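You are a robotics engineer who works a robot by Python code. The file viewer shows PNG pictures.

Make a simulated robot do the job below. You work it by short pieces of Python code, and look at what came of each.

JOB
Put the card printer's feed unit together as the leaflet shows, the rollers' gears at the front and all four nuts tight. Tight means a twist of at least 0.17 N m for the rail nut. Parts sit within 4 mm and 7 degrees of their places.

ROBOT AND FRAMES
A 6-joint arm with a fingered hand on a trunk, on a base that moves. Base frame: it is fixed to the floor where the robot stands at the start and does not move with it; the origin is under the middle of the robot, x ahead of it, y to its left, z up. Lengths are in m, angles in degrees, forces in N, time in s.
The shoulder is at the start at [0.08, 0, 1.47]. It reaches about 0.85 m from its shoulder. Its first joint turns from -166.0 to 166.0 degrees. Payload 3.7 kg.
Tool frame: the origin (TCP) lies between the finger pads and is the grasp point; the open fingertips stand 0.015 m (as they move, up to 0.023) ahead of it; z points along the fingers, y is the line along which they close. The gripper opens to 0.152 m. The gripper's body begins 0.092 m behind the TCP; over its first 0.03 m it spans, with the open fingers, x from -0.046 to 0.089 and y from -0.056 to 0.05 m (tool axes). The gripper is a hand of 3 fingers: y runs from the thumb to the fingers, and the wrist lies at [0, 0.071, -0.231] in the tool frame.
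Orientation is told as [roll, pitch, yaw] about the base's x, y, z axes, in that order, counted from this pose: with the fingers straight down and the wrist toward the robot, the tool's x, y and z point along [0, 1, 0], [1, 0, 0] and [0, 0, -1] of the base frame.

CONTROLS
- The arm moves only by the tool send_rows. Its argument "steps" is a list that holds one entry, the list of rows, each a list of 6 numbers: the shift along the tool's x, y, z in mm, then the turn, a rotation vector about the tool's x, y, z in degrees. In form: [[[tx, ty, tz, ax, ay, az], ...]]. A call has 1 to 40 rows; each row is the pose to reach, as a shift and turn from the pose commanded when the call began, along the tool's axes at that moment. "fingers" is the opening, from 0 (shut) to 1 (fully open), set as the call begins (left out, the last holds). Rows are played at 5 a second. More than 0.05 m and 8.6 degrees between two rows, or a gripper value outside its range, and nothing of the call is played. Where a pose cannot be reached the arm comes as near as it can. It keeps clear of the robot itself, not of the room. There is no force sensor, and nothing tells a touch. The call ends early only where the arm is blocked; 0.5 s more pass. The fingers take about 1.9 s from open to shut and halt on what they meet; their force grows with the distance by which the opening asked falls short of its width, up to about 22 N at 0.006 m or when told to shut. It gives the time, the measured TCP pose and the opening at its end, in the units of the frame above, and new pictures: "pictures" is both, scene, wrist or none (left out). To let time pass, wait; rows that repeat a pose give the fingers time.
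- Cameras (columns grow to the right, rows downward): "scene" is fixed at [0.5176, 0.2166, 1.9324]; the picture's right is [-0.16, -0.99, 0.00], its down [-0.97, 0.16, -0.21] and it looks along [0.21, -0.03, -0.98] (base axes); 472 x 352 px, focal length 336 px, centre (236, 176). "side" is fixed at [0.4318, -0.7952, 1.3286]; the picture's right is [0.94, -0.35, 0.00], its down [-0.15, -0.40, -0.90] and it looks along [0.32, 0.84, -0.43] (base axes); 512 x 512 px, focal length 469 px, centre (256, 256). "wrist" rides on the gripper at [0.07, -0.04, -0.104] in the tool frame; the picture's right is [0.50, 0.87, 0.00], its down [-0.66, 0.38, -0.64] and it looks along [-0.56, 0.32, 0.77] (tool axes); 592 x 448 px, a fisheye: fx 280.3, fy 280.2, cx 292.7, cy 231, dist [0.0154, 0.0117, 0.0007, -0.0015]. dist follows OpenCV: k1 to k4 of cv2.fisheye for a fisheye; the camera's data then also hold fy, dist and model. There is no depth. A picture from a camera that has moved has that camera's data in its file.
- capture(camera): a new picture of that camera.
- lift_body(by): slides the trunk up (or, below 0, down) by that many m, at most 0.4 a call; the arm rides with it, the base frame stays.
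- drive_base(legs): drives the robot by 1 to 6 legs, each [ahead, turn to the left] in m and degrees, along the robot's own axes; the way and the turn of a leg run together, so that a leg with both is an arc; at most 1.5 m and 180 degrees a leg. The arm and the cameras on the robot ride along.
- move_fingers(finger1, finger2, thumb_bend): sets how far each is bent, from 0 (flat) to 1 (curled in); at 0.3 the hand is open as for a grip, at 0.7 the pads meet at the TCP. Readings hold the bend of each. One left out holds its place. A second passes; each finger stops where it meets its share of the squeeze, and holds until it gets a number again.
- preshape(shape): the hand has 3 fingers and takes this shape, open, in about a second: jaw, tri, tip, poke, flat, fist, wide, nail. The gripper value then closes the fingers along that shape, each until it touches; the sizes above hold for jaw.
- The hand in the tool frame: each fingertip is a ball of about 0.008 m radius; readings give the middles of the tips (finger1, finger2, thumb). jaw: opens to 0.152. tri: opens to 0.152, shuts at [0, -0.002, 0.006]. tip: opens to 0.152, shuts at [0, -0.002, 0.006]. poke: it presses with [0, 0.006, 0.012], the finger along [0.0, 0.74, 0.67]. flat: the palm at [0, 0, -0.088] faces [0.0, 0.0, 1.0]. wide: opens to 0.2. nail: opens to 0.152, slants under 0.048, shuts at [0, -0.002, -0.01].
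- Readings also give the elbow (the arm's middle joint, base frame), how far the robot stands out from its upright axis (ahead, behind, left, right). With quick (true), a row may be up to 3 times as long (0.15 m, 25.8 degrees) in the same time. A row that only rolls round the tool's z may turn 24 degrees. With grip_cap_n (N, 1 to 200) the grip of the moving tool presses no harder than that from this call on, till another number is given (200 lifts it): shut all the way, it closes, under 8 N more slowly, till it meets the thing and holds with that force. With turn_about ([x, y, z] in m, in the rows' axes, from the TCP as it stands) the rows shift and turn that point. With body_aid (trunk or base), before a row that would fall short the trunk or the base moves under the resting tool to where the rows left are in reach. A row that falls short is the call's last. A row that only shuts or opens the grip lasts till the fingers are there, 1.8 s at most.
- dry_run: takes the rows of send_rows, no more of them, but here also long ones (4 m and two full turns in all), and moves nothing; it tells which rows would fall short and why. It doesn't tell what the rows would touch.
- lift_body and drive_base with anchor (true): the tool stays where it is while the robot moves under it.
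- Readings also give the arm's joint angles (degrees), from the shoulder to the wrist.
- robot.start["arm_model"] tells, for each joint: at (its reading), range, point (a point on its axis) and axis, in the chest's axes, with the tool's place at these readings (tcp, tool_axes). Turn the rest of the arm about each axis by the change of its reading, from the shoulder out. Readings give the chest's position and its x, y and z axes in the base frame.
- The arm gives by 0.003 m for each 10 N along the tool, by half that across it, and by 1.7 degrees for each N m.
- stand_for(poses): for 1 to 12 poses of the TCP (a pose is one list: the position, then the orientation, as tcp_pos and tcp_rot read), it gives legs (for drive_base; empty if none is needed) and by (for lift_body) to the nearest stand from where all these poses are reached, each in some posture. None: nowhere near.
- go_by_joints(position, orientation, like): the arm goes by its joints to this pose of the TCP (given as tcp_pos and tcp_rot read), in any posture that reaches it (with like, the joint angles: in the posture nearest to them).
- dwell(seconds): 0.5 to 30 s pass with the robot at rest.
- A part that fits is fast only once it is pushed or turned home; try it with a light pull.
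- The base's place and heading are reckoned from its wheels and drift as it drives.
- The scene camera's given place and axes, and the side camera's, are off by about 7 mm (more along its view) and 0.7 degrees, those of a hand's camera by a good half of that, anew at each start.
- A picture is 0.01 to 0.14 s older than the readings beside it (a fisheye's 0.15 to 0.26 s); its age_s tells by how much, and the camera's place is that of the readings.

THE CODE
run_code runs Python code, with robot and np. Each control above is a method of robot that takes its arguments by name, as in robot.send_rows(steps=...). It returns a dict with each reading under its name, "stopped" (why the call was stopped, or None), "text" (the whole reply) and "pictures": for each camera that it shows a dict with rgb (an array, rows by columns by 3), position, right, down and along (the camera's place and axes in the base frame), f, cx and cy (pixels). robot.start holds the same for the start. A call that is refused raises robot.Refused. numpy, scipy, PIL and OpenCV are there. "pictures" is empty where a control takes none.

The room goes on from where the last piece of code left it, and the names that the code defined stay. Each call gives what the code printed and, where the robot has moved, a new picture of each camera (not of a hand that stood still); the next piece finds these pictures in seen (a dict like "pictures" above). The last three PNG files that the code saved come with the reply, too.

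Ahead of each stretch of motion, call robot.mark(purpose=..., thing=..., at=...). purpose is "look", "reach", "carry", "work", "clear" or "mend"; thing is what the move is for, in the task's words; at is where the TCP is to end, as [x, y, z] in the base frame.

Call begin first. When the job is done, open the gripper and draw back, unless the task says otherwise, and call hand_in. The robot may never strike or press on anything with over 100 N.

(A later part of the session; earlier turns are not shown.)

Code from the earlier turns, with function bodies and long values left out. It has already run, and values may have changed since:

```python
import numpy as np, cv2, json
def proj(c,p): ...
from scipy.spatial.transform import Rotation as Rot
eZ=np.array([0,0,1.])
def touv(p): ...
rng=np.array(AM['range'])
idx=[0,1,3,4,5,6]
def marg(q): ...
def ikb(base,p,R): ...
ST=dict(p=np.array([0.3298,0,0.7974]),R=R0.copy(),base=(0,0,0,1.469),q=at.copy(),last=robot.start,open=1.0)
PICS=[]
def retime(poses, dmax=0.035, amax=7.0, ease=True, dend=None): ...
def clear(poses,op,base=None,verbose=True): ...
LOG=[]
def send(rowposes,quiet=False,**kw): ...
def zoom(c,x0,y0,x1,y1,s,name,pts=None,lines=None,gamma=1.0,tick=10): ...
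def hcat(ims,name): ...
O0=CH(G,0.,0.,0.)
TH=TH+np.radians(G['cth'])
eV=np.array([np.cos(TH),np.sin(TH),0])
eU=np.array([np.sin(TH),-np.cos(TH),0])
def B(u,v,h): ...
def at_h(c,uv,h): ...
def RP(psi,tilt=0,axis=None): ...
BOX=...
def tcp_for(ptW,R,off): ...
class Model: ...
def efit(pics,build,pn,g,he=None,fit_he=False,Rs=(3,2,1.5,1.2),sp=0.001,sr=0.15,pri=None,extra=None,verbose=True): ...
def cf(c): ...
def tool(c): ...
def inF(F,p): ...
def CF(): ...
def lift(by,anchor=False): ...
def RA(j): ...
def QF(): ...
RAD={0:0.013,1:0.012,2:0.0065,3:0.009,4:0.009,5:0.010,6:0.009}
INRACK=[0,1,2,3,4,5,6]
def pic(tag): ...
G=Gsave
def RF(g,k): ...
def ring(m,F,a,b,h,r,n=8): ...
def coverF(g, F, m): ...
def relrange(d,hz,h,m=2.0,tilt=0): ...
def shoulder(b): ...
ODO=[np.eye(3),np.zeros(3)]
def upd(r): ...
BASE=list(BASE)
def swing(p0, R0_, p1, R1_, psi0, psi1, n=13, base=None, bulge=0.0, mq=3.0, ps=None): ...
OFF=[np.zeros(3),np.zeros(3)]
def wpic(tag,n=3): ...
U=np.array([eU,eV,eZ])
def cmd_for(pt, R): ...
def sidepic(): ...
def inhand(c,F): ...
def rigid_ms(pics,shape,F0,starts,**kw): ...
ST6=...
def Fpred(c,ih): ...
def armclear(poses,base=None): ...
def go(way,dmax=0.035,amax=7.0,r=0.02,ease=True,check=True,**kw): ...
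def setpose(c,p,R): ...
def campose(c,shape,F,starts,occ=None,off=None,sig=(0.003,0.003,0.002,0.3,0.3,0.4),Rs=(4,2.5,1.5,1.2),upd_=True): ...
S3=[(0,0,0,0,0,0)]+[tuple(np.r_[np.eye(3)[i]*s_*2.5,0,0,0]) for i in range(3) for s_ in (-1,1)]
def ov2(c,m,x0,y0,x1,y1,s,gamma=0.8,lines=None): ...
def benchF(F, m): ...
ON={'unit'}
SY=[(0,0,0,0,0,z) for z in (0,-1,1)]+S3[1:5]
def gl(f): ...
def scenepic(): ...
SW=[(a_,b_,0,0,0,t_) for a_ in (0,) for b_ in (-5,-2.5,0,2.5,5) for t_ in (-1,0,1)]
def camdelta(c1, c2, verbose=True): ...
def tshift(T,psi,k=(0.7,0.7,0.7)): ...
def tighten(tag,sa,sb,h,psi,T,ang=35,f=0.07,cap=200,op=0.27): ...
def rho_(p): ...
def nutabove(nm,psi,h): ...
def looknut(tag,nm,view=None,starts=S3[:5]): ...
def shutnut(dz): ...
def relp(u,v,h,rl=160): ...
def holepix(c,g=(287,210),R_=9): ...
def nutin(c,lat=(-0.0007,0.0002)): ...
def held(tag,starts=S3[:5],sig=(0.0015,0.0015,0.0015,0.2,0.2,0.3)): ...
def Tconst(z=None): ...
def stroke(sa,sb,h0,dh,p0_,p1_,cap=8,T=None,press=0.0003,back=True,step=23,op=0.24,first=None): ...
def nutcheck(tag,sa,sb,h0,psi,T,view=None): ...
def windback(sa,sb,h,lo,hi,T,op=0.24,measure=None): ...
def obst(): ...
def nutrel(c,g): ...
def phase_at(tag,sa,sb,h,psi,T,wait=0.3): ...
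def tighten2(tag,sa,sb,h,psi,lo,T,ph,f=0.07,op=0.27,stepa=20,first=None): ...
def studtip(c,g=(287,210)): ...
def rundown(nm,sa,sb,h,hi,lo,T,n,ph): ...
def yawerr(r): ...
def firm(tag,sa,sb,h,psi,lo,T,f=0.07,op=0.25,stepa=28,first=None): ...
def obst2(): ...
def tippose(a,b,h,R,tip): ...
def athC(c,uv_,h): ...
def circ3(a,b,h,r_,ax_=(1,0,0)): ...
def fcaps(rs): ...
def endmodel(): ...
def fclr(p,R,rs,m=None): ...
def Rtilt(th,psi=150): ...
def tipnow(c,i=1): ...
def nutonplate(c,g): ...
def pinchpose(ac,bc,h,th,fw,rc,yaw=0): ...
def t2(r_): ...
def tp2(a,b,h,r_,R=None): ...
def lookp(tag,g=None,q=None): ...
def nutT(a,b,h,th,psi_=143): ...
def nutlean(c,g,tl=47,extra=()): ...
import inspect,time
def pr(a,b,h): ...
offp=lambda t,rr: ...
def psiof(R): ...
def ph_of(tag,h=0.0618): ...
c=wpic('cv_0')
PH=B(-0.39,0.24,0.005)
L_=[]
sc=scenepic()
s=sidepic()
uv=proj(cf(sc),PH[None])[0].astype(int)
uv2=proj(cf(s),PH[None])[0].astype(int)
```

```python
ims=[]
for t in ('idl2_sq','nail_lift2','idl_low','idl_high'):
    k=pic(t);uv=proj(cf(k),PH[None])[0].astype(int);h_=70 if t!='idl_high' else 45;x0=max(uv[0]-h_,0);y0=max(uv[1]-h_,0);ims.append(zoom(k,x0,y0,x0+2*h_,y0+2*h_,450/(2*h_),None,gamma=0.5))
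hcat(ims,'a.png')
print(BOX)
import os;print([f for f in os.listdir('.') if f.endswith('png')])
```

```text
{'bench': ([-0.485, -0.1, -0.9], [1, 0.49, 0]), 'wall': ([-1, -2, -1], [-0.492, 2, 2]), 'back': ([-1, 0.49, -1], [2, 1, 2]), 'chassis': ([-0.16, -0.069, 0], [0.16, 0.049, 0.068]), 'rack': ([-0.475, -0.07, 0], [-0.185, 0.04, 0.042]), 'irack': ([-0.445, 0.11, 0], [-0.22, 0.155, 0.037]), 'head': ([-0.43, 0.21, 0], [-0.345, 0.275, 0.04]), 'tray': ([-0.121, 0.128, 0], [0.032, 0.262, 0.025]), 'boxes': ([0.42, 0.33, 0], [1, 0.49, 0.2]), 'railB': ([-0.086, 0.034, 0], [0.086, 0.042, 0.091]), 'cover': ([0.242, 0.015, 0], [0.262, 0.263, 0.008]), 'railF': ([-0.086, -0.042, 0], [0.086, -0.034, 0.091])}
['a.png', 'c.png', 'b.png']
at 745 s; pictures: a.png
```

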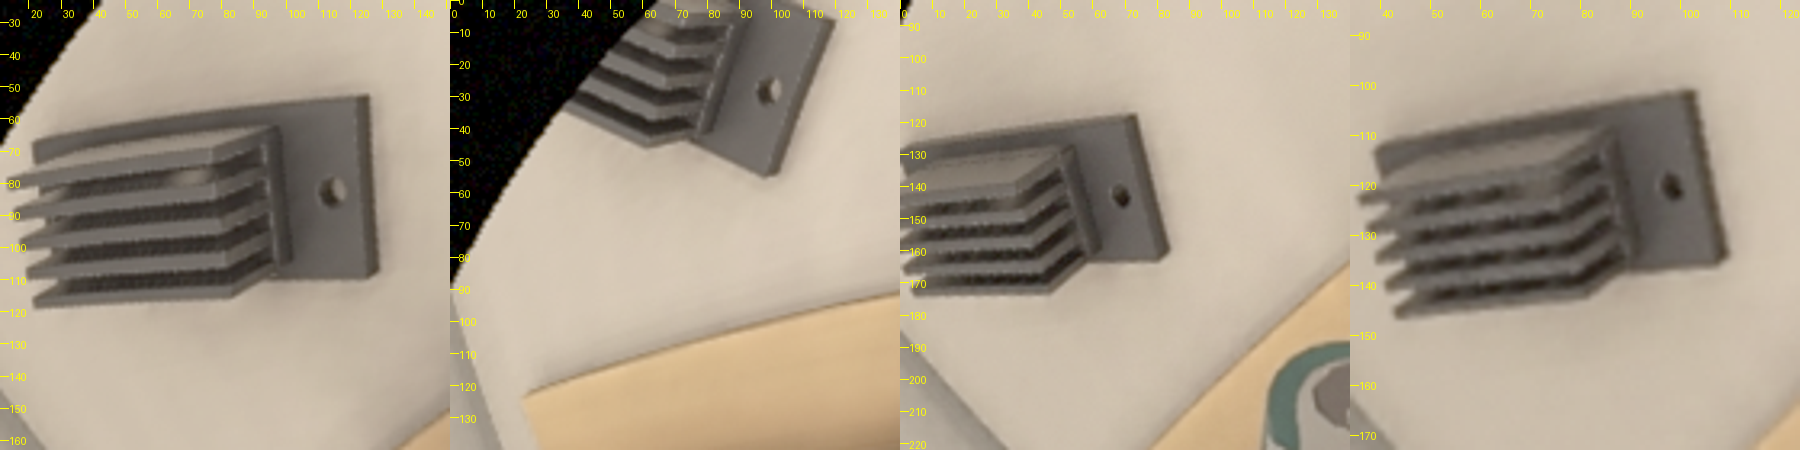

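```python
sc=scenepic();s=sidepic()
h1_=at_h(cf(sc),(149.6,144.5),G['bz']+0.003);h2_=at_h(cf(sc),(170.5,149.4),G['bz']+0.003);print(h1_,h2_,np.linalg.norm(np.array(h1_)-h2_))
for t,uv in (('idl2_sq',(114.3,82.5)),('nail_lift2',(98.8,28.5)),('idl_low',(69,143.2)),('idl_high',(98.5,120.3))): print(t,np.array(at_h(cf(pic(t)),uv,G['bz']+0.004)).round(4))
print('side',np.array(at_h(cf(s),(248.5,208.3),G['bz']+0.004)).round(4))
```

```text
(pics, build, pn, g, he=None, fit_he=False, Rs=(3, 2, 1.5, 1.2), sp=0.001, sr=0.15, pri=None, extra=None, verbose=True)
[-0.43    0.2726 -0.002 ] [-0.3683  0.2319 -0.002 ] 0.07396566650820509
idl2_sq [-0.3693  0.2319 -0.001 ]
nail_lift2 [-0.3697  0.2315 -0.001 ]
idl_low [-0.3697  0.2314 -0.001 ]
idl_high [-0.3699  0.232  -0.001 ]
side [-0.3704  0.2342 -0.001 ]
at 745 s; pictures: none, as the robot has not moved
```

```python
def headF(g,F,m):
    m.box(F,-g['hL'],g['hL'],-g['hW'],g['hW'],0,g['hT'],vert=True,bottom=True)
    m.box(F,-g['hbL'],g['hbL'],-g['hbW'],g['hbW'],g['hT'],g['hbH'],vert=True)
    for i in range(-2,3):
        m.box(F,-g['hfL'],g['hfL'],i*g['hfp']-g['hft'],i*g['hfp']+g['hft'],g['hbH'],g['hfH'],vert=True)
    for s_ in (-1,1): ring(m,F,s_*G['bw'],0,g['hT'],g['hhr'],8)
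    return m
th_=-33.5;e_=np.array([np.cos(np.radians(th_)),np.sin(np.radians(th_))]);o_=np.array([-0.3696,0.2317])-0.0382*e_
G.update(hd_u=o_[0],hd_v=o_[1],hd_th=th_,hL=0.046,hW=0.018,hT=0.004,hbL=0.028,hbW=0.016,hbH=0.009,hfL=0.027,hfp=0.007,hft=0.001,hfH=0.027,hhr=0.0025)
ks=[dict(pic(t)) for t in ('idl2_sq','idl_low','idl_high')]
def vw(g,ks):
    ims=[]
    for k in ks:
        uv=proj(cf(k),RF(g,'hd_')(0,0,0.012)[None])[0].astype(int);h_={'idl_high':45,'scene':20,'side':16}.get(k['tag'],70);x0=max(uv[0]-h_,0);y0=max(uv[1]-h_,0);ims.append(ov2(k,headF(g,RF(g,'hd_'),Model()),x0,y0,x0+2*h_,y0+2*h_,400/(2*h_)))
    return ims
hcat(vw(G,ks+[sc,s]),'a.png')
```

```text
at 745 s; pictures: a.png
```

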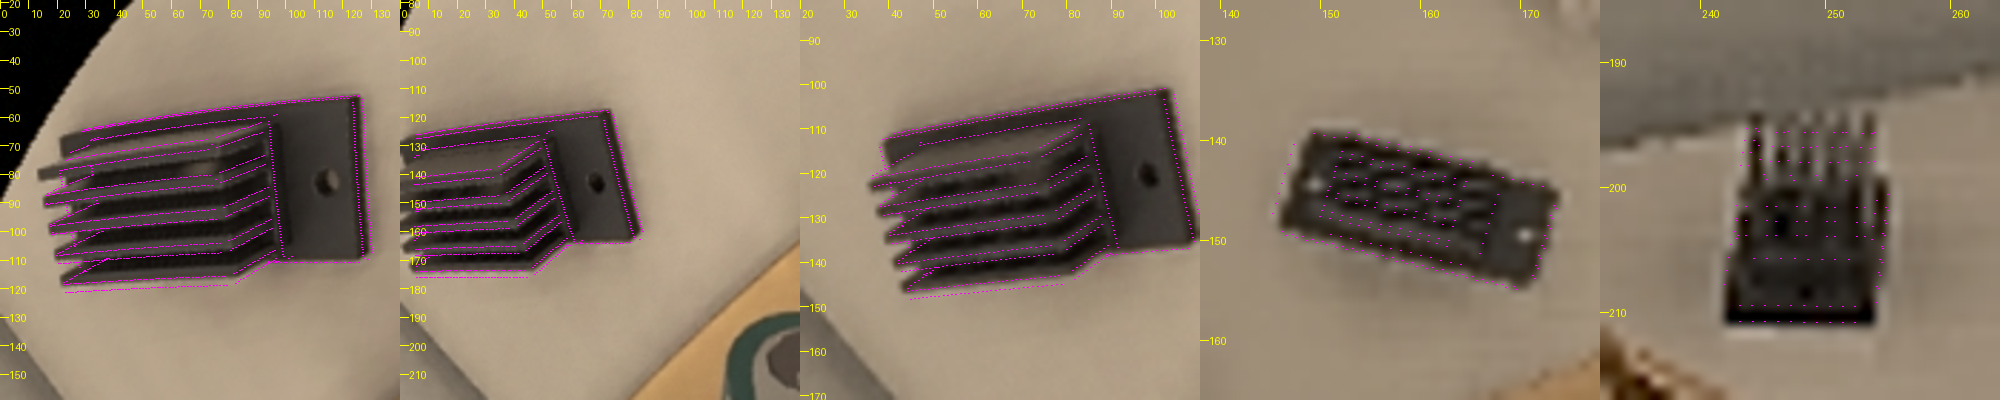

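```python
G.update(hfp=0.0063,hfH=0.030,hbW=0.015,hbL=0.029,hfL=0.028)
pn=['hd_u','hd_v','hd_th','hL','hW','hT','hbL','hbW','hbH','hfL','hfp','hft','hfH']
for k in ks: k['d']=k['d'].copy();k['d0']=k['d'].copy()
g,_=efit(ks,lambda g:headF(g,RF(g,'hd_'),Model()),pn,G,Rs=(2,1.5,1.2,1.2),sp=0.0005,sr=0.08,pri={k:0.0015 for k in pn if k[:3]!='hd_'}|{'hft':0.0003,'hfp':0.0004})
print({k:round(float(g[k]),4) for k in pn});hcat(vw(g,ks+[sc,s]),'a.png');G.update({k:g[k] for k in pn})
print([ (touv(QF()(RA(j),0,0.0214))*1000).round(1) for j in INRACK],RAD, np.degrees(np.arctan2(*(U@QF().M[0])[1::-1])),np.degrees(TH))
```

```text
idl2_sq n 431 mad 0.21 d [-0.3  1.2 -0.4] [-0.16 -0.01  0.07]
idl_low n 267 mad 0.20 d [-1.2  0.7  1. ] [-0.13  0.04  0.15]
idl_high n 257 mad 0.23 d [ 0.5 -0.  -0.3] [-0.09 -0.11  0.07]
{'hd_u': -0.4003, 'hd_v': 0.2524, 'hd_th': -33.3405, 'hL': 0.0442, 'hW': 0.0178, 'hT': 0.0048, 'hbL': 0.026, 'hbW': 0.0145, 'hbH': 0.0086, 'hfL': 0.0278, 'hfp': 0.0062, 'hft': 0.0015, 'hfH': 0.0271}
[array([-203.4,  -10.6,   20.4]), array([-283.3,  -14.6,   20.4])] {0: 0.013, 1: 0.012, 2: 0.0065, 3: 0.009, 4: 0.009, 5: 0.009, 6: 0.009} 2.861889406908786 9.875764411653114
at 745 s; pictures: a.png
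```

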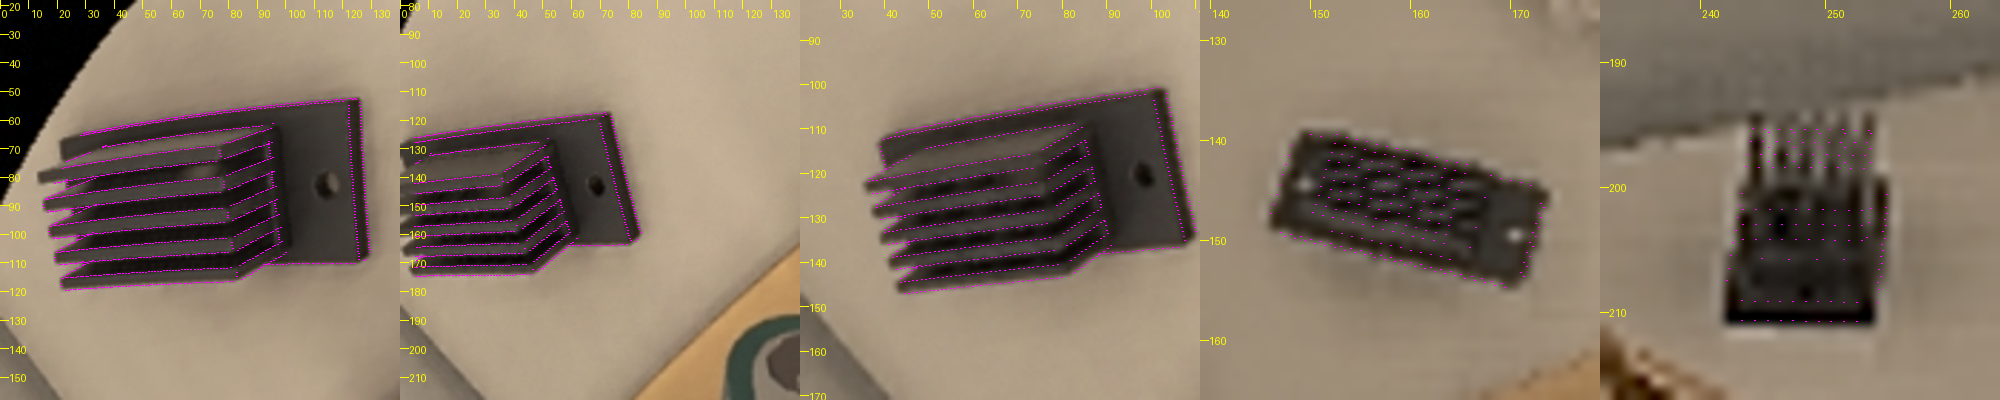

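```python
print(touv(np.array([BASE[0],BASE[1],O0[2]])),shoulder(BASE),rng.round(0).tolist(),idx)
def standb(u,v,hd=10.):  # base with its shoulder at (u,v)
    p=B(u,v,0);return (p[0]-0.08*np.cos(np.radians(hd)),p[1]-0.08*np.sin(np.radians(hd)),hd)
def bestm(b,p,R,hzs=np.arange(1.20,1.478,0.025)):
    out=[]
    for hz in list(hzs)+[1.477]:
        q=ikb((*b,hz),p,R);out.append((min(marg(q),q[3]-18) if q is not None else -99,hz))
    return max(out)
ag=0.035
Pc=RF(G,'cv_')(ag,0.005,0.002)+0.005*eU;Rc=RP(-90)
Pp=CF()(ag,-0.061,0.056);Rp_=RP(-179.3)
Ph=RF(G,'hd_')(0,0.012,0.026);Rh=RP(-33.3)
for v in (-0.31,-0.35,-0.39):
    for u in (0.02,-0.01,-0.04,-0.07,-0.10):
        b=standb(u,v);print(u,v,[np.round(bestm(b,*x),2).tolist() for x in ((Pc,Rc),(Pp,Rp_),(Ph,Rh))])
```

```text
[ 0.1125 -0.3882  0.    ] [ 0.1236 -0.309   0.    ] [[-164.0, 164.0], [-66.0, 124.0], [0.0, 0.0], [2.0, 147.0], [-164.0, 164.0], [-115.0, 55.0], [-172.0, 172.0]] [0, 1, 3, 4, 5, 6]
0.02 -0.31 [[5.17, 1.27], [-0.72, 1.48], [-99.0, 1.48]]
-0.01 -0.31 [[-0.71, 1.2], [10.05, 1.48], [-99.0, 1.48]]
-0.04 -0.31 [[-99.0, 1.48], [19.45, 1.48], [-99.0, 1.48]]
-0.07 -0.31 [[-99.0, 1.48], [27.23, 1.48], [-99.0, 1.48]]
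-0.1 -0.31 [[-99.0, 1.48], [33.53, 1.48], [-99.0, 1.48]]
0.02 -0.35 [[-99.0, 1.48], [-2.02, 1.48], [-99.0, 1.48]]
-0.01 -0.35 [[-99.0, 1.48], [6.77, 1.48], [-99.0, 1.48]]
-0.04 -0.35 [[-99.0, 1.48], [14.82, 1.48], [-99.0, 1.48]]
-0.07 -0.35 [[-99.0, 1.48], [21.9, 1.48], [-99.0, 1.48]]
-0.1 -0.35 [[-99.0, 1.48], [28.0, 1.48], [-99.0, 1.48]]
0.02 -0.39 [[-99.0, 1.48], [-2.86, 1.48], [-99.0, 1.48]]
-0.01 -0.39 [[-99.0, 1.48], [4.61, 1.48], [-99.0, 1.48]]
-0.04 -0.39 [[-99.0, 1.48], [11.64, 1.48], [-99.0, 1.48]]
-0.07 -0.39 [[-99.0, 1.48], [18.08, 1.48], [-99.0, 1.48]]
-0.1 -0.39 [[-99.0, 1.48], [23.87, 1.48], [-99.0, 1.48]]
at 745 s; pictures: none, as the robot has not moved
```

```python
for d in (0.50,0.55,0.60,0.65,0.68,0.72):
    print(d,[(hz,relrange(d,hz,0.02)) for hz in (1.1,1.2,1.3,1.4)])
Fh=RF(G,'hd_')
for (u,v) in ((-0.10,-0.31),(-0.16,-0.31),(-0.20,-0.33),(-0.14,-0.39)):
    b=standb(u,v);out=[]
    for nm,psi,axv,tl in (('short',-33.3,Fh.M[0],0),('short',-33.3,Fh.M[0],10),('short',-33.3,Fh.M[1],10),('short',-33.3,Fh.M[1],20),('long',-123.3,Fh.M[0],0),('short+',146.7,Fh.M[0],0)):
        out.append((nm,tl,np.round(bestm(b,Fh(0,0,0.026),RP(psi,tl,axv),np.arange(1.0,1.47,0.025)),2).tolist()))
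    print(u,v,out)
```

```text
0.5 [(1.1, (150, 162)), (1.2, (108, 166)), (1.3, (80, 170)), (1.4, (70, 172))]
0.55 [(1.1, (114, 166)), (1.2, (88, 168)), (1.3, (74, 170)), (1.4, (110, 172))]
0.6 [(1.1, (88, 168)), (1.2, (94, 170)), (1.3, (116, 172)), (1.4, (172, 174))]
0.65 [(1.1, (130, 170)), (1.2, (138, 170)), (1.3, None), (1.4, None)]
0.68 [(1.1, None), (1.2, None), (1.3, None), (1.4, None)]
0.72 [(1.1, None), (1.2, None), (1.3, None), (1.4, None)]
-0.1 -0.31 [('short', 0, [-99.0, 1.48]), ('short', 10, [-99.0, 1.48]), ('short', 10, [-99.0, 1.48]), ('short', 20, [-99.0, 1.48]), ('long', 0, [24.25, 1.2]), ('short+', 0, [-1.36, 1.1])]
-0.16 -0.31 [('short', 0, [-99.0, 1.48]), ('short', 10, [-99.0, 1.48]), ('short', 10, [-99.0, 1.48]), ('short', 20, [7.21, 1.2]), ('long', 0, [30.55, 1.27]), ('short+', 0, [28.0, 1.2])]
-0.2 -0.33 [('short', 0, [-99.0, 1.48]), ('short', 10, [-99.0, 1.48]), ('short', 10, [-99.0, 1.48]), ('short', 20, [0.39, 1.12]), ('long', 0, [33.12, 1.22]), ('short+', 0, [28.12, 1.2])]
-0.14 -0.39 [('short', 0, [-99.0, 1.48]), ('short', 10, [-99.0, 1.48]), ('short', 10, [-99.0, 1.48]), ('short', 20, [-99.0, 1.48]), ('long', 0, [-99.0, 1.48]), ('short+', 0, [-99.0, 1.48])]
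at 745 s; pictures: none, as the robot has not moved
```

```python
prev=None
for e in LOG:
    xy=e.get('robot x, y, heading')
    if xy is not None and (prev is None or np.abs(np.array(xy)-prev).max()>0.5 or np.abs(np.array(xy)-prev)[:2].max()>0.01):
        print(e['time_s'],xy,e['text'][:420].replace('\n',' '));prev=np.array(xy)
print([k for k in LOG[-1]]);print(LOG[-1].get('stands out'),ODO)
Fh=RF(G,'hd_')
for (u,v) in ((-0.10,-0.31),(-0.13,-0.32),(-0.13,-0.34),(-0.16,-0.335),(-0.18,-0.35),(-0.16,-0.36)):
    b=standb(u,v,45);Rl=RP(-123.3);ph_=Fh(0.029,0,0.0215+0.006)
    print(u,v,[ (round(hz,2),(lambda q:None if q is None else (round(marg(q)),round(q[3])))(ikb((*b,hz),ph_,Rl))) for hz in (1.15,1.2,1.25,1.3,1.35)],'|',[ (round(hz,2),(lambda q:None if q is None else (round(marg(q)),round(q[3])))(ikb((*b,hz),CF()(0,-0.029,0.085),RP(-179.3)))) for hz in (1.3,1.35,1.4,1.45)])
```

```text
4.8 [0.0003, -0.002, -0.1] time_s: 4.8 tcp_pos: [0.428, -0.1688, 1.0969] tcp_rot: [59.0, 26.5, -115.4] opening: 0.1521 shape: jaw bend: [0.3, 0.3, 0.3] fingertips: [[0.0726, 0.0425, 0.0054], [-0.073, 0.0422, 0.0062], [-0.0006, -0.0841, 0.0058]] joint angles: [57.8, -12.2, 0.0, 119.0, 83.8, -82.7, 57.3] elbow: [0.0619, 0.0323, 1.1266] joints allow a turn about the tool's z of: [80.0, -220.0] trunk travel left (down, up): [-0.83, 0.01] robot x, 
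7.2 [0.2243, 0.043, 20.3] time_s: 7.2 tcp_pos: [0.6818, 0.0317, 1.0959] tcp_rot: [59.1, 26.4, -95.0] opening: 0.1521 shape: jaw bend: [0.3, 0.3, 0.3] fingertips: [[0.0726, 0.0425, 0.0054], [-0.073, 0.0422, 0.0062], [-0.0006, -0.0841, 0.0058]] joint angles: [57.8, -12.2, 0.0, 118.9, 83.8, -82.8, 57.1] elbow: [0.269, 0.0901, 1.1297] trunk travel left (down, up): [-0.83, 0.01] robot x, y, heading: [0.2243, 0.043, 20.3] stands out: [0.477, 0.268,
217.6 [0.3522, -0.1767, 1.3] time_s: 217.6 tcp_pos: [0.7187, -0.0122, 0.9683] tcp_rot: [0.3, -6.7, -80.9] opening: 0.0347 shape: fingers bend: [0.64, 0.64, 0.55] fingertips: [[0.0166, 0.0097, 0.0068], [-0.0165, 0.0099, 0.0058], [0.0, -0.0368, 0.0063]] joint angles: [-20.2, 4.3, 0.0, 108.8, 33.2, -102.4, 112.6] elbow: [0.4846, -0.1491, 1.1355] trunk travel left (down, up): [-0.833, 0.007] robot x, y, heading: [0.3522, -0.1767, 1.3] stands out: [0
['stopped', 'text', 'time_s', 'tcp_pos', 'tcp_rot', 'opening', 'shape', 'bend', 'fingertips', 'joint angles', 'elbow', "joints allow a turn about the tool's z of", 'trunk travel left (down, up)', 'robot x, y, heading', 'stands out', 'chest position', 'chest axes', 'raw_pos', 'raw_rot', 'cp', 'cR']
[0.481, 0.268, 0.304, 0.304] [array([[ 1.    , -0.0098,  0.    ],
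       [ 0.0098,  1.    ,  0.    ],
       [ 0.    ,  0.    ,  1.    ]]), array([-0.0065, -0.0073,  0.    ])]
-0.1 -0.31 [(1.15, (20, 62)), (1.2, (23, 59)), (1.25, (26, 54)), (1.3, (30, 45)), (1.35, (25, 27))] | [(1.3, (4, 143)), (1.35, (10, 137)), (1.4, (14, 129)), (1.45, (18, 121))]
-0.13 -0.32 [(1.15, (23, 63)), (1.2, (25, 60)), (1.25, (29, 55)), (1.3, (33, 46)), (1.35, (27, 29))] | [(1.3, (5, 139)), (1.35, (14, 133)), (1.4, (18, 125)), (1.45, (22, 117))]
-0.13 -0.34 [(1.15, (25, 54)), (1.2, (28, 50)), (1.25, (32, 43)), (1.3, (28, 30)), (1.35, None)] | [(1.3, (6, 135)), (1.35, (13, 129)), (1.4, (17, 122)), (1.45, (20, 114))]
-0.16 -0.335 [(1.15, (26, 61)), (1.2, (29, 58)), (1.25, (32, 52)), (1.3, (37, 43)), (1.35, (18, 20))] | [(1.3, (6, 133)), (1.35, (17, 127)), (1.4, (21, 120)), (1.45, (25, 112))]
-0.18 -0.35 [(1.15, (29, 56)), (1.2, (32, 53)), (1.25, (36, 47)), (1.3, (33, 35)), (1.35, None)] | [(1.3, (7, 128)), (1.35, (18, 122)), (1.4, (23, 116)), (1.45, (27, 107))]
-0.16 -0.36 [(1.15, (30, 48)), (1.2, (33, 44)), (1.25, (33, 35)), (1.3, None), (1.35, None)] | [(1.3, (8, 128)), (1.35, (16, 123)), (1.4, (19, 116)), (1.45, (23, 108))]
at 745 s; pictures: none, as the robot has not moved
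```

```python
Fc=RF(G,'cv_');ag=0.020
RG=RP(-90+(G['cv_th']-90),3.0,eV)
oC=np.array([0,-0.0053,-0.010])  # middle between the tips at the cover's width
def cvpose(h): return tcp_for(Fc(ag,0.0052,h),RG,oC),RG
for hz in (1.477,1.45,1.43,1.41,1.39):
    print(hz,[(lambda q:None if q is None else (round(marg(q),1),round(q[3])))(ikb((*BASE,hz),*cvpose(h))) for h in (0.013,0.04,0.10,0.16)])
p0_=ST['p']+0.05*eZ;R0_=ST['R'].copy()
for h1 in (0.12,0.16,0.20):
    p1_,R1_=cvpose(h1);path=swing(p0_,R0_,p1_,R1_,115,-90,bulge=0.03);rows=retime(path,0.045,8.2);print(h1,len(rows),'max tilt',round(max(np.degrees(np.arccos(-R[2,2])) for p,R in rows)));qs=clear(rows,0.6);print(armclear(rows),'min h',min(touv(p)[2] for p,R in rows))
```

```text
1.477 [None, None, (np.float64(20.1), 29), (np.float64(5.8), 52)]
1.45 [None, None, (np.float64(12.4), 42), (np.float64(1.3), 58)]
1.43 [None, None, (np.float64(8.2), 49), (np.float64(-1.6), 62)]
1.41 [None, (np.float64(17.7), 33), (np.float64(4.5), 54), (np.float64(-4.3), 65)]
1.39 [(np.float64(20.1), 29), (np.float64(12.4), 42), (np.float64(1.3), 58), (np.float64(-6.8), 68)]
0.12 29 max tilt 42
clear {'chassis': 0.043, 'railB': 0.039, 'railF': 0.055}
qmin [ -16.    5.    0.   40.  -42. -112. -114.] qmax [ 17.  43.   0. 110.  39. -98.  67.] nan 0 maxstep 8.0
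0.19425622190565361 min h 0.1025222233955505
0.16 30 max tilt 46
clear {'chassis': 0.044, 'railB': 0.042, 'railF': 0.055}
qmin [ -16.    3.    0.   53.  -42. -112. -114.] qmax [ 17.  41.   0. 114.  41. -99.  74.] nan 0 maxstep 7.9
0.19487541393471036 min h 0.1281486864409902
0.2 31 max tilt 50
clear {'chassis': 0.045, 'railB': 0.043, 'railF': 0.056}
qmin [ -16.    2.    0.   61.  -42. -116. -114.] qmax [ 17.  41.   0. 118.  44. -99.  80.] nan 0 maxstep 7.5
0.19552163507466186 min h 0.1291747457847351
at 745 s; pictures: none, as the robot has not moved
```

```python
robot.mark(purpose='clear',thing='fourth nut',at=(ST['p']+0.055*eZ).tolist())
r=go([(ST['p']+0.055*eZ,ST['R'])],dmax=0.02)
pg,Rg_=cvpose(0.0129)
robot.mark(purpose='reach',thing='gear cover',at=pg.tolist())
r=robot.preshape(shape='nail');upd(r)
OFF[0],OFF[1]=offp([0,0,-1],[0,0,0])
p1_,R1_=cmd_for(*cvpose(0.138));path=swing(ST['p'],ST['R'],p1_,R1_,115,-90,bulge=0.03);rows=retime(path,0.045,8.2);qs=clear(rows,0.6);assert np.isfinite(qs).all() and min(marg(q) for q in qs)>1
r=send(rows,fingers=0.27,grip_cap_n=6);print(r['fingertips'])
assert not r['stopped']
r=lift(-0.103)
time.sleep(0.8);c=wpic('cv_low');s=sidepic()
print((touv(tool(c)[0])*1000).round(1) if 'd' in c else '')
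ON.add('cover');campose(c,benchF,CF(),ST6+SW,sig=(0.003,0.003,0.003,0.4,0.4,0.5))
hcat([ov2(c,benchF(CF(),Model()),0,0,592,448,1.8),ov2(s,coverF(G,RF(G,'cv_'),Model()),320,260,440,355,7)],'a.png')
```

```text
t 746.3 stop None err [ 0.5  1.3 -2.1] rot 0.46 open 0.0385 bend [0.6, 0.6, 0.6] q [-16.0, 5.5, 0.0, 108.3, -38.1, -97.1, -117.7] hz 1.4762
clear {'chassis': 0.048, 'railB': 0.044, 'railF': 0.057}
qmin [ -16.    4.    0.   47.  -42. -112. -115.] qmax [ 17.  42.   0. 113.  40. -99.  71.] nan 0 maxstep 8.1
t 753.7 stop None err [ 1.1  1.3 -2.2] rot 0.42 open 0.0414 bend [0.64, 0.64, 0.51] q [16.6, 42.7, 0.0, 44.4, 40.1, -104.5, 69.8] hz 1.4762
[[0.0254, 0.0136, -0.0096], [-0.0252, 0.0146, -0.009], [-0.0003, -0.0285, -0.0098]]
t 755.5 stop None err [ 0.2 -0.8 -2.1] rot 0.38 open 0.0414 bend [0.64, 0.64, 0.51] q [16.7, 42.5, 0.0, 44.9, 40.1, -104.7, 69.7] hz 1.3733

scores [390, 390, 389, 389, 389, 388, 388, 387, 386, 386, 386, 386, 368, 335, 335, 326, 325, 309, 308, 294, 288, 274, 263, 253, 202, 164, 94]
cv_low true-cmd [ 2.2 -1.8 -3.5] [-0.13  0.07 -0.47]
at 756 s; pictures: scene, wrist, side, a.png
```

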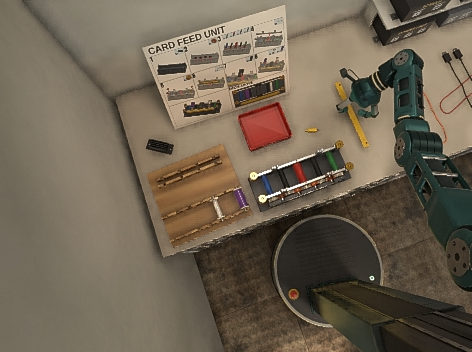

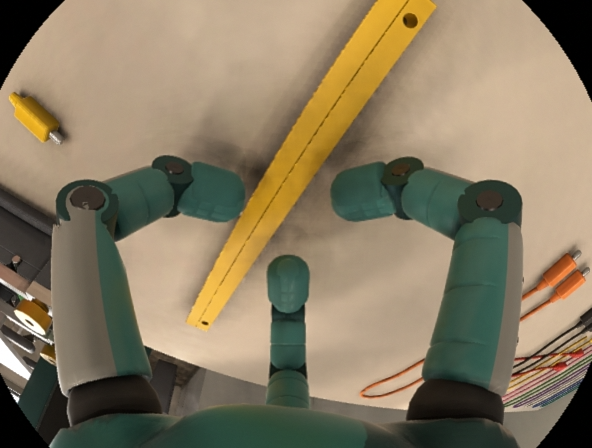

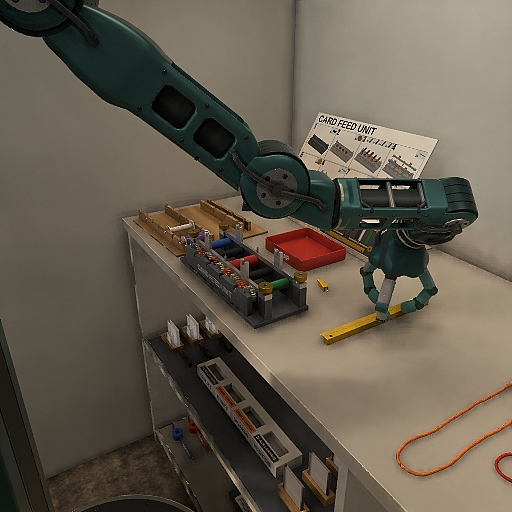

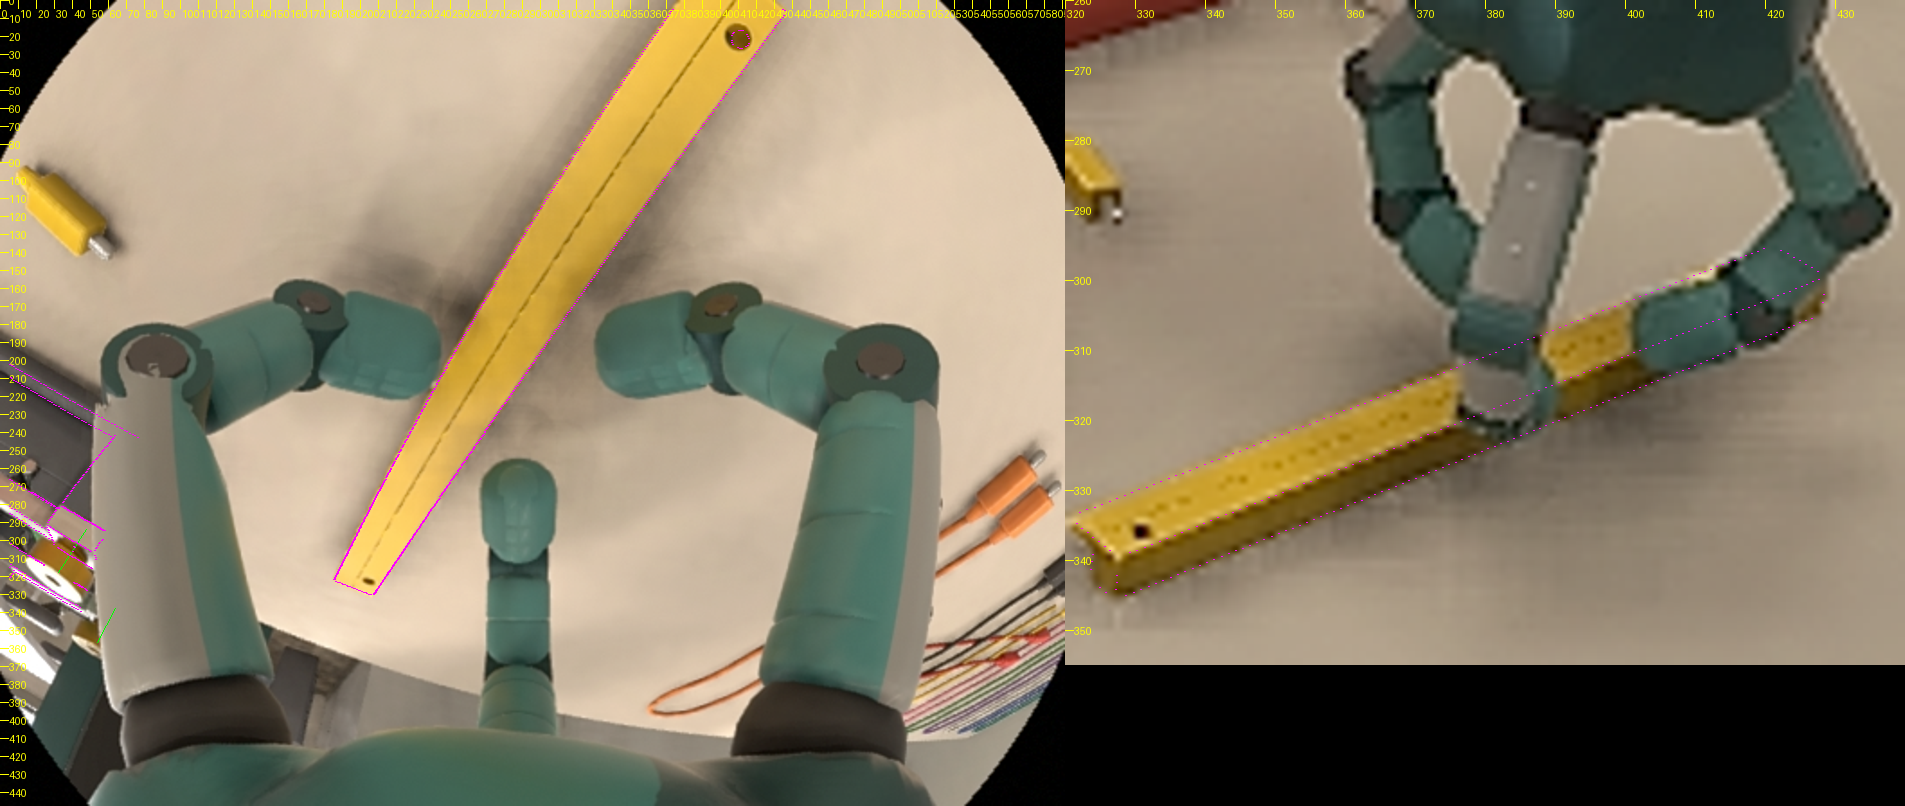

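```python
def tipsF(c,F): 
    p_,R_=tool(c);return np.array([inF(F,p_+R_@np.array(t))*1000 for t in c['last']['fingertips']]).round(1).tolist()
print(tipsF(c,Fc))
OFF[0][2]=-0.003
r=go([cmd_for(*cvpose(0.026)),cmd_for(*cvpose(0.0135))],dmax=0.007,r=0.003)
time.sleep(0.8);c=wpic('cv_down');s=sidepic();campose(c,benchF,CF(),S3,sig=(0.002,0.002,0.002,0.2,0.2,0.3));print(tipsF(c,Fc))
p_,R_=tool(c);TP=np.array([p_+R_@np.array(t) for t in c['last']['fingertips']])
hcat([ov2(c,benchF(CF(),Model()),170,0,460,360,2.2),zoom(s,355,285,425,335,12,None,pts=proj(cf(s),TP),gamma=0.8)],'a.png')
```

```text
[[43.5, -16.1, 31.1], [-7.1, -16.6, 30.6], [18.2, 26.1, 33.6]]
t 756.8 stop None err [ 0.6  1.4 -1.2] rot 0.39 open 0.0414 bend [0.64, 0.64, 0.51] q [16.3, 44.6, 0.0, 36.5, 39.2, -99.9, 65.6] hz 1.3733
scores [416, 415, 415, 413, 412, 403, 330]
cv_down true-cmd [ 2.5 -2.2 -1.9] [-0.27  0.13 -0.55]
[[44.9, -14.0, 13.2], [-5.7, -14.8, 12.7], [19.3, 28.1, 15.7]]
at 757 s; pictures: scene, wrist, side, a.png
```

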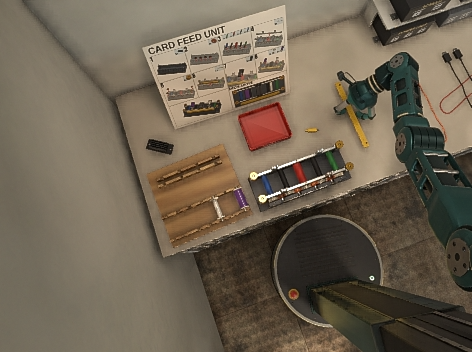

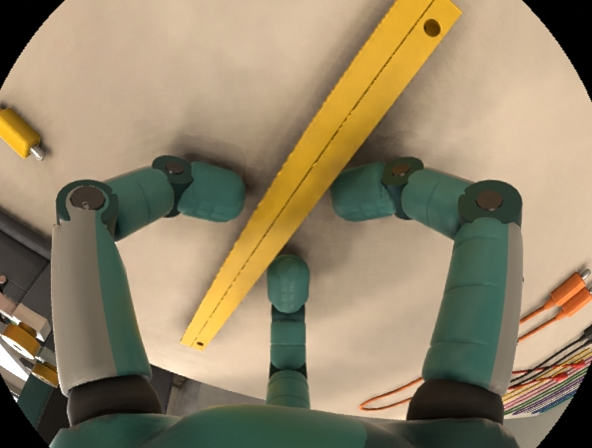

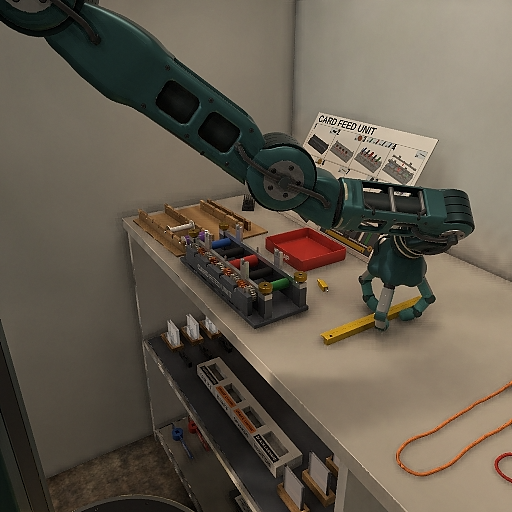

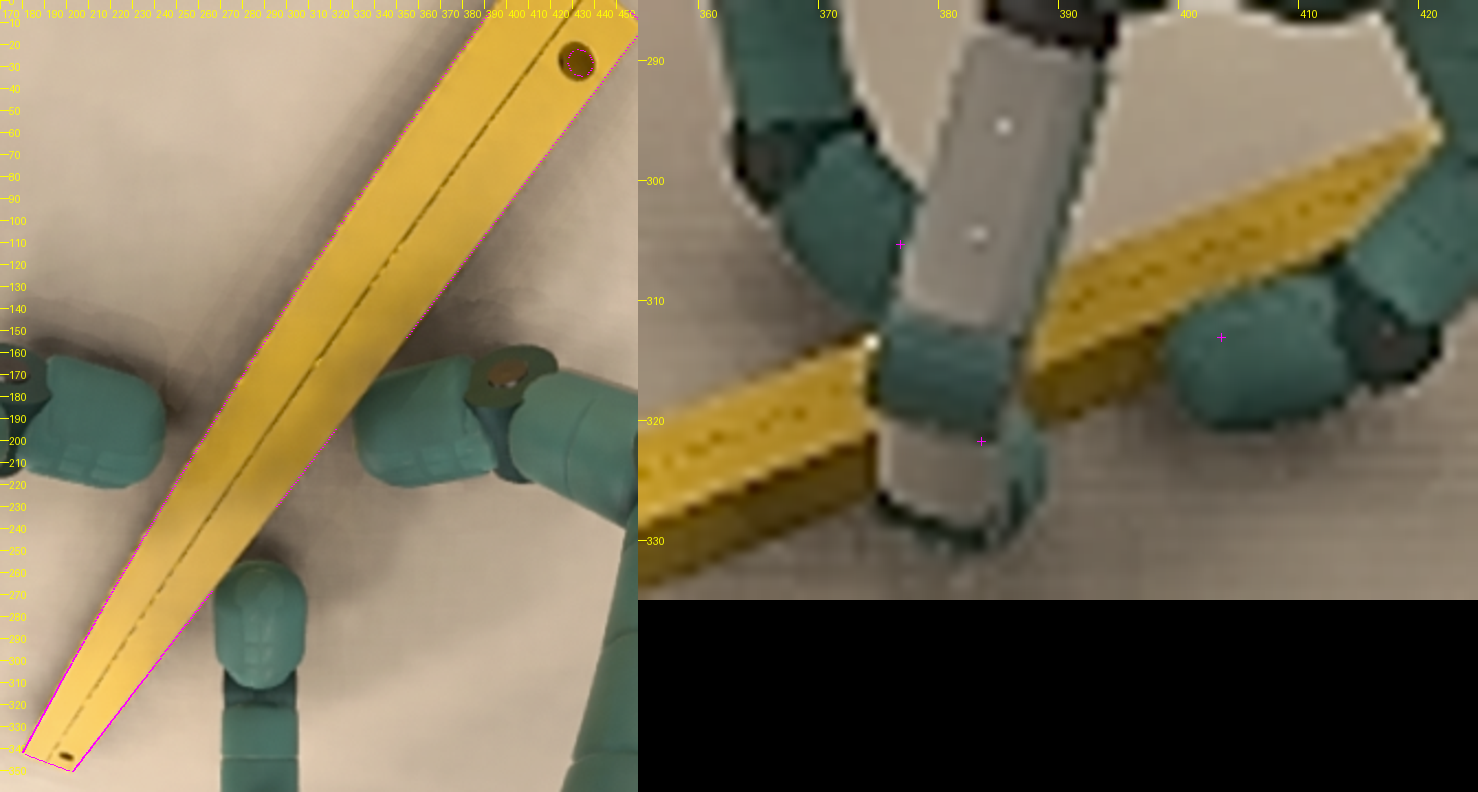

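```python
p1=ST['p']-eZ*0.0017
r=send([(p1,ST['R'])]*7,fingers=0.115,grip_cap_n=7);print(r['fingertips'])
time.sleep(0.4)
coverS=lambda F,m:coverF(G,F,m)
c=wpic('cv_shut');s=sidepic();campose(c,benchF,CF(),S3,sig=(0.002,0.002,0.002,0.2,0.2,0.3),upd_=False);print(tipsF(c,Fc))
hcat([ov2(c,benchF(CF(),Model()),170,0,460,360,2.2),ov2(s,coverS(Fc,Model()),320,285,435,350,8)],'a.png')
```

```text
t 759.1 stop None err [ 0.1  1.8 -2.7] rot 0.42 open 0.0267 bend [0.71, 0.7, 0.54] q [16.2, 45.0, 0.0, 35.2, 39.1, -99.1, 65.0] hz 1.3733
[[0.0169, 0.0095, -0.011], [-0.0178, 0.0099, -0.0114], [-0.0001, -0.0227, -0.0108]]
scores [392, 392, 391, 384, 384, 348, 345]
cv_shut true-cmd [ 3.2 -1.4 -2.3] [-0.06  0.3  -1.04]
[[37.1, -10.8, 12.7], [2.4, -10.9, 13.1], [20.4, 21.6, 14.3]]
at 759 s; pictures: scene, wrist, side, a.png
```

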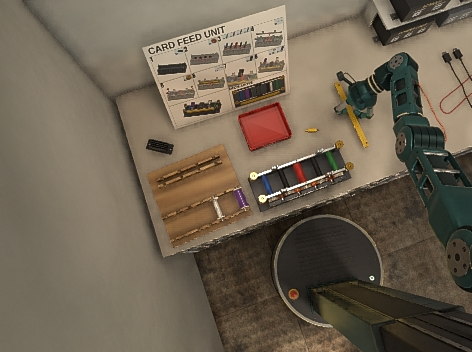

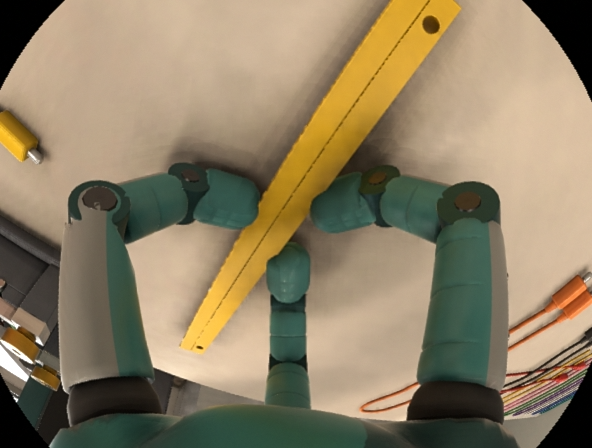

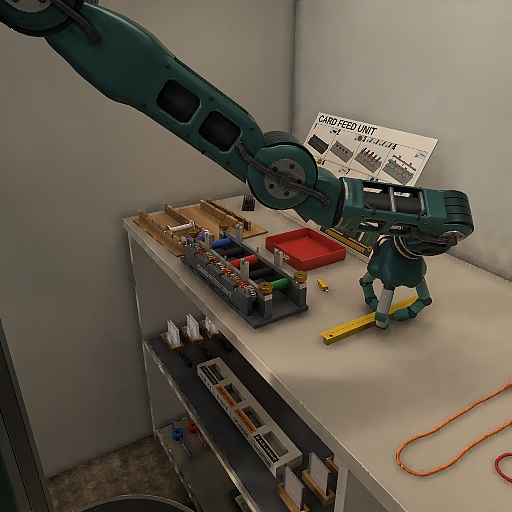

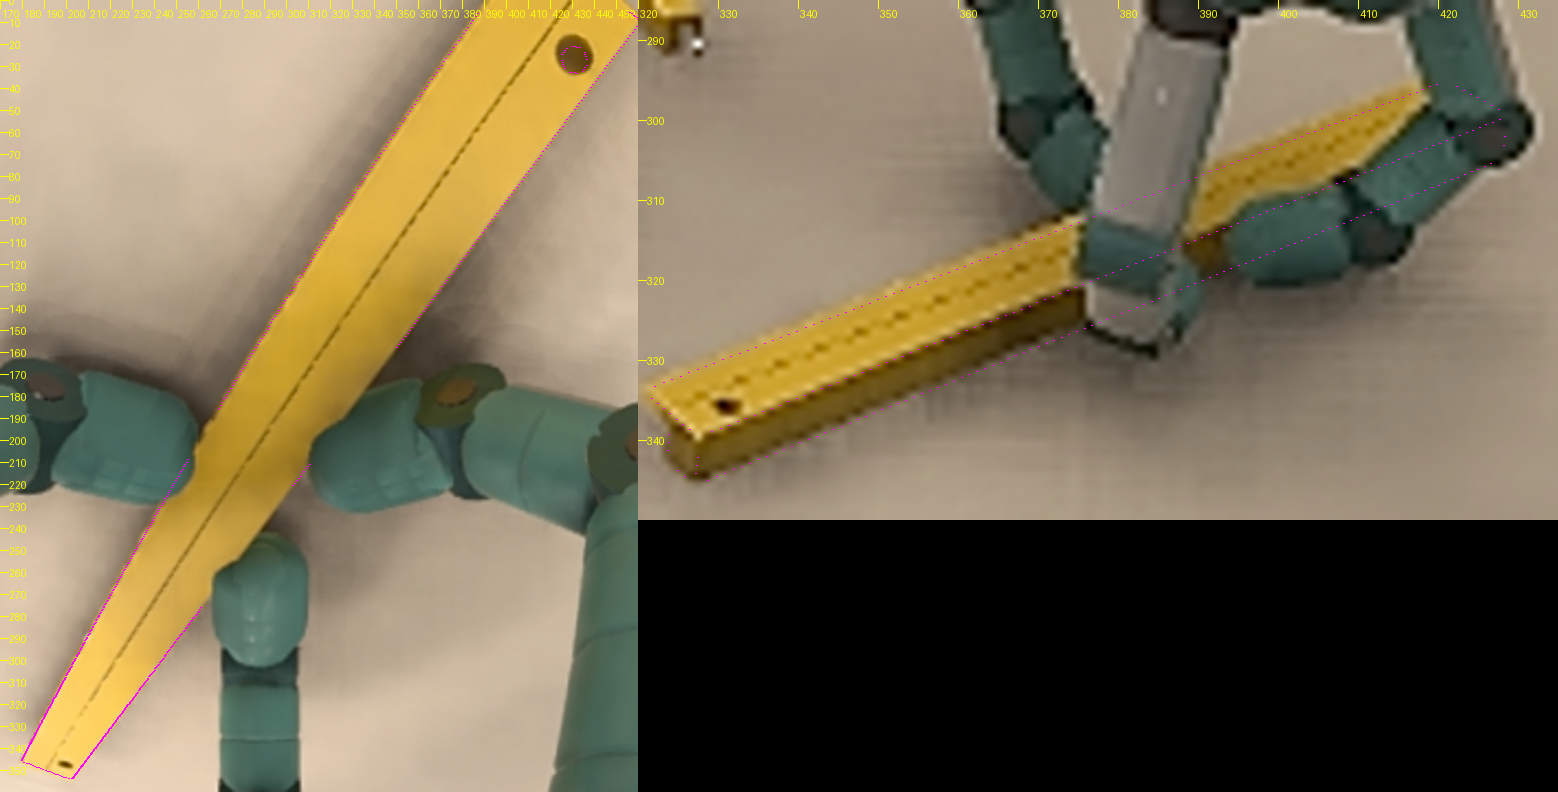

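```python
ihC=inhand(c,Fc);ON.discard('cover');BOX.pop('cover',None)
robot.mark(purpose='carry',thing='gear cover',at=CF()(ag,-0.061,0.056).tolist())
p0_=ST['p'].copy()
r=send([(p0_+eZ*z,ST['R']) for z in (0.002,0.005,0.010,0.017)]);print(r['fingertips'])
time.sleep(0.8);c=wpic('cv_lift');s=sidepic();setpose(c,c['cp']+OFF[0],Rot.from_rotvec(OFF[1]).as_matrix()@c['cR'])
SR=[(0,0,0,0,0,0),(0,0,0,0,1,0),(0,0,0,0,-1,0),(0,0,0,0,0,0.8),(0,0,0,0,0,-0.8),(0,0,0,6,0,0),(0,0,0,-6,0,0),(0,0,1.5,0,0,0),(0,0,-1.5,0,0,0)]
FH=rigid_ms([c,s],coverS,Fpred(c,ihC),SR)
def relF(F0,F): return (inF(F0,F.o)*1000).round(1),np.degrees(Rot.from_matrix(F0.M@F.M.T).as_rotvec()).round(2)
print('vs rigid in hand',relF(Fpred(c,ihC),FH),'vs bench',relF(Fc,FH),tipsF(c,FH))
hcat([ov2(c,coverS(FH,Model()),170,0,460,360,2.2),ov2(s,coverS(FH,Model()),315,275,435,350,8)],'a.png')
```

```text
t 760.4 stop None err [ 0.2  1.7 -4.4] rot 0.42 open 0.0262 bend [0.7, 0.7, 0.54] q [16.3, 43.3, 0.0, 42.1, 39.8, -103.2, 68.4] hz 1.3733
[[0.0169, 0.0095, -0.011], [-0.0178, 0.0099, -0.0114], [-0.0001, -0.0227, -0.0108]]
scores [257, 257, 256, 256, 256, 255, 250, 250, 248]
vs rigid in hand (array([ 0. , -0. , -1.1]), array([ 0.73, -1.05, -0.24])) vs bench (array([-0.8,  0.5, 16.4]), array([ 0.57, -0.83,  0.25])) [[37.4, -10.4, 13.2], [2.7, -10.7, 14.2], [20.6, 21.8, 14.7]]
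at 760 s; pictures: scene, wrist, side, a.png
```

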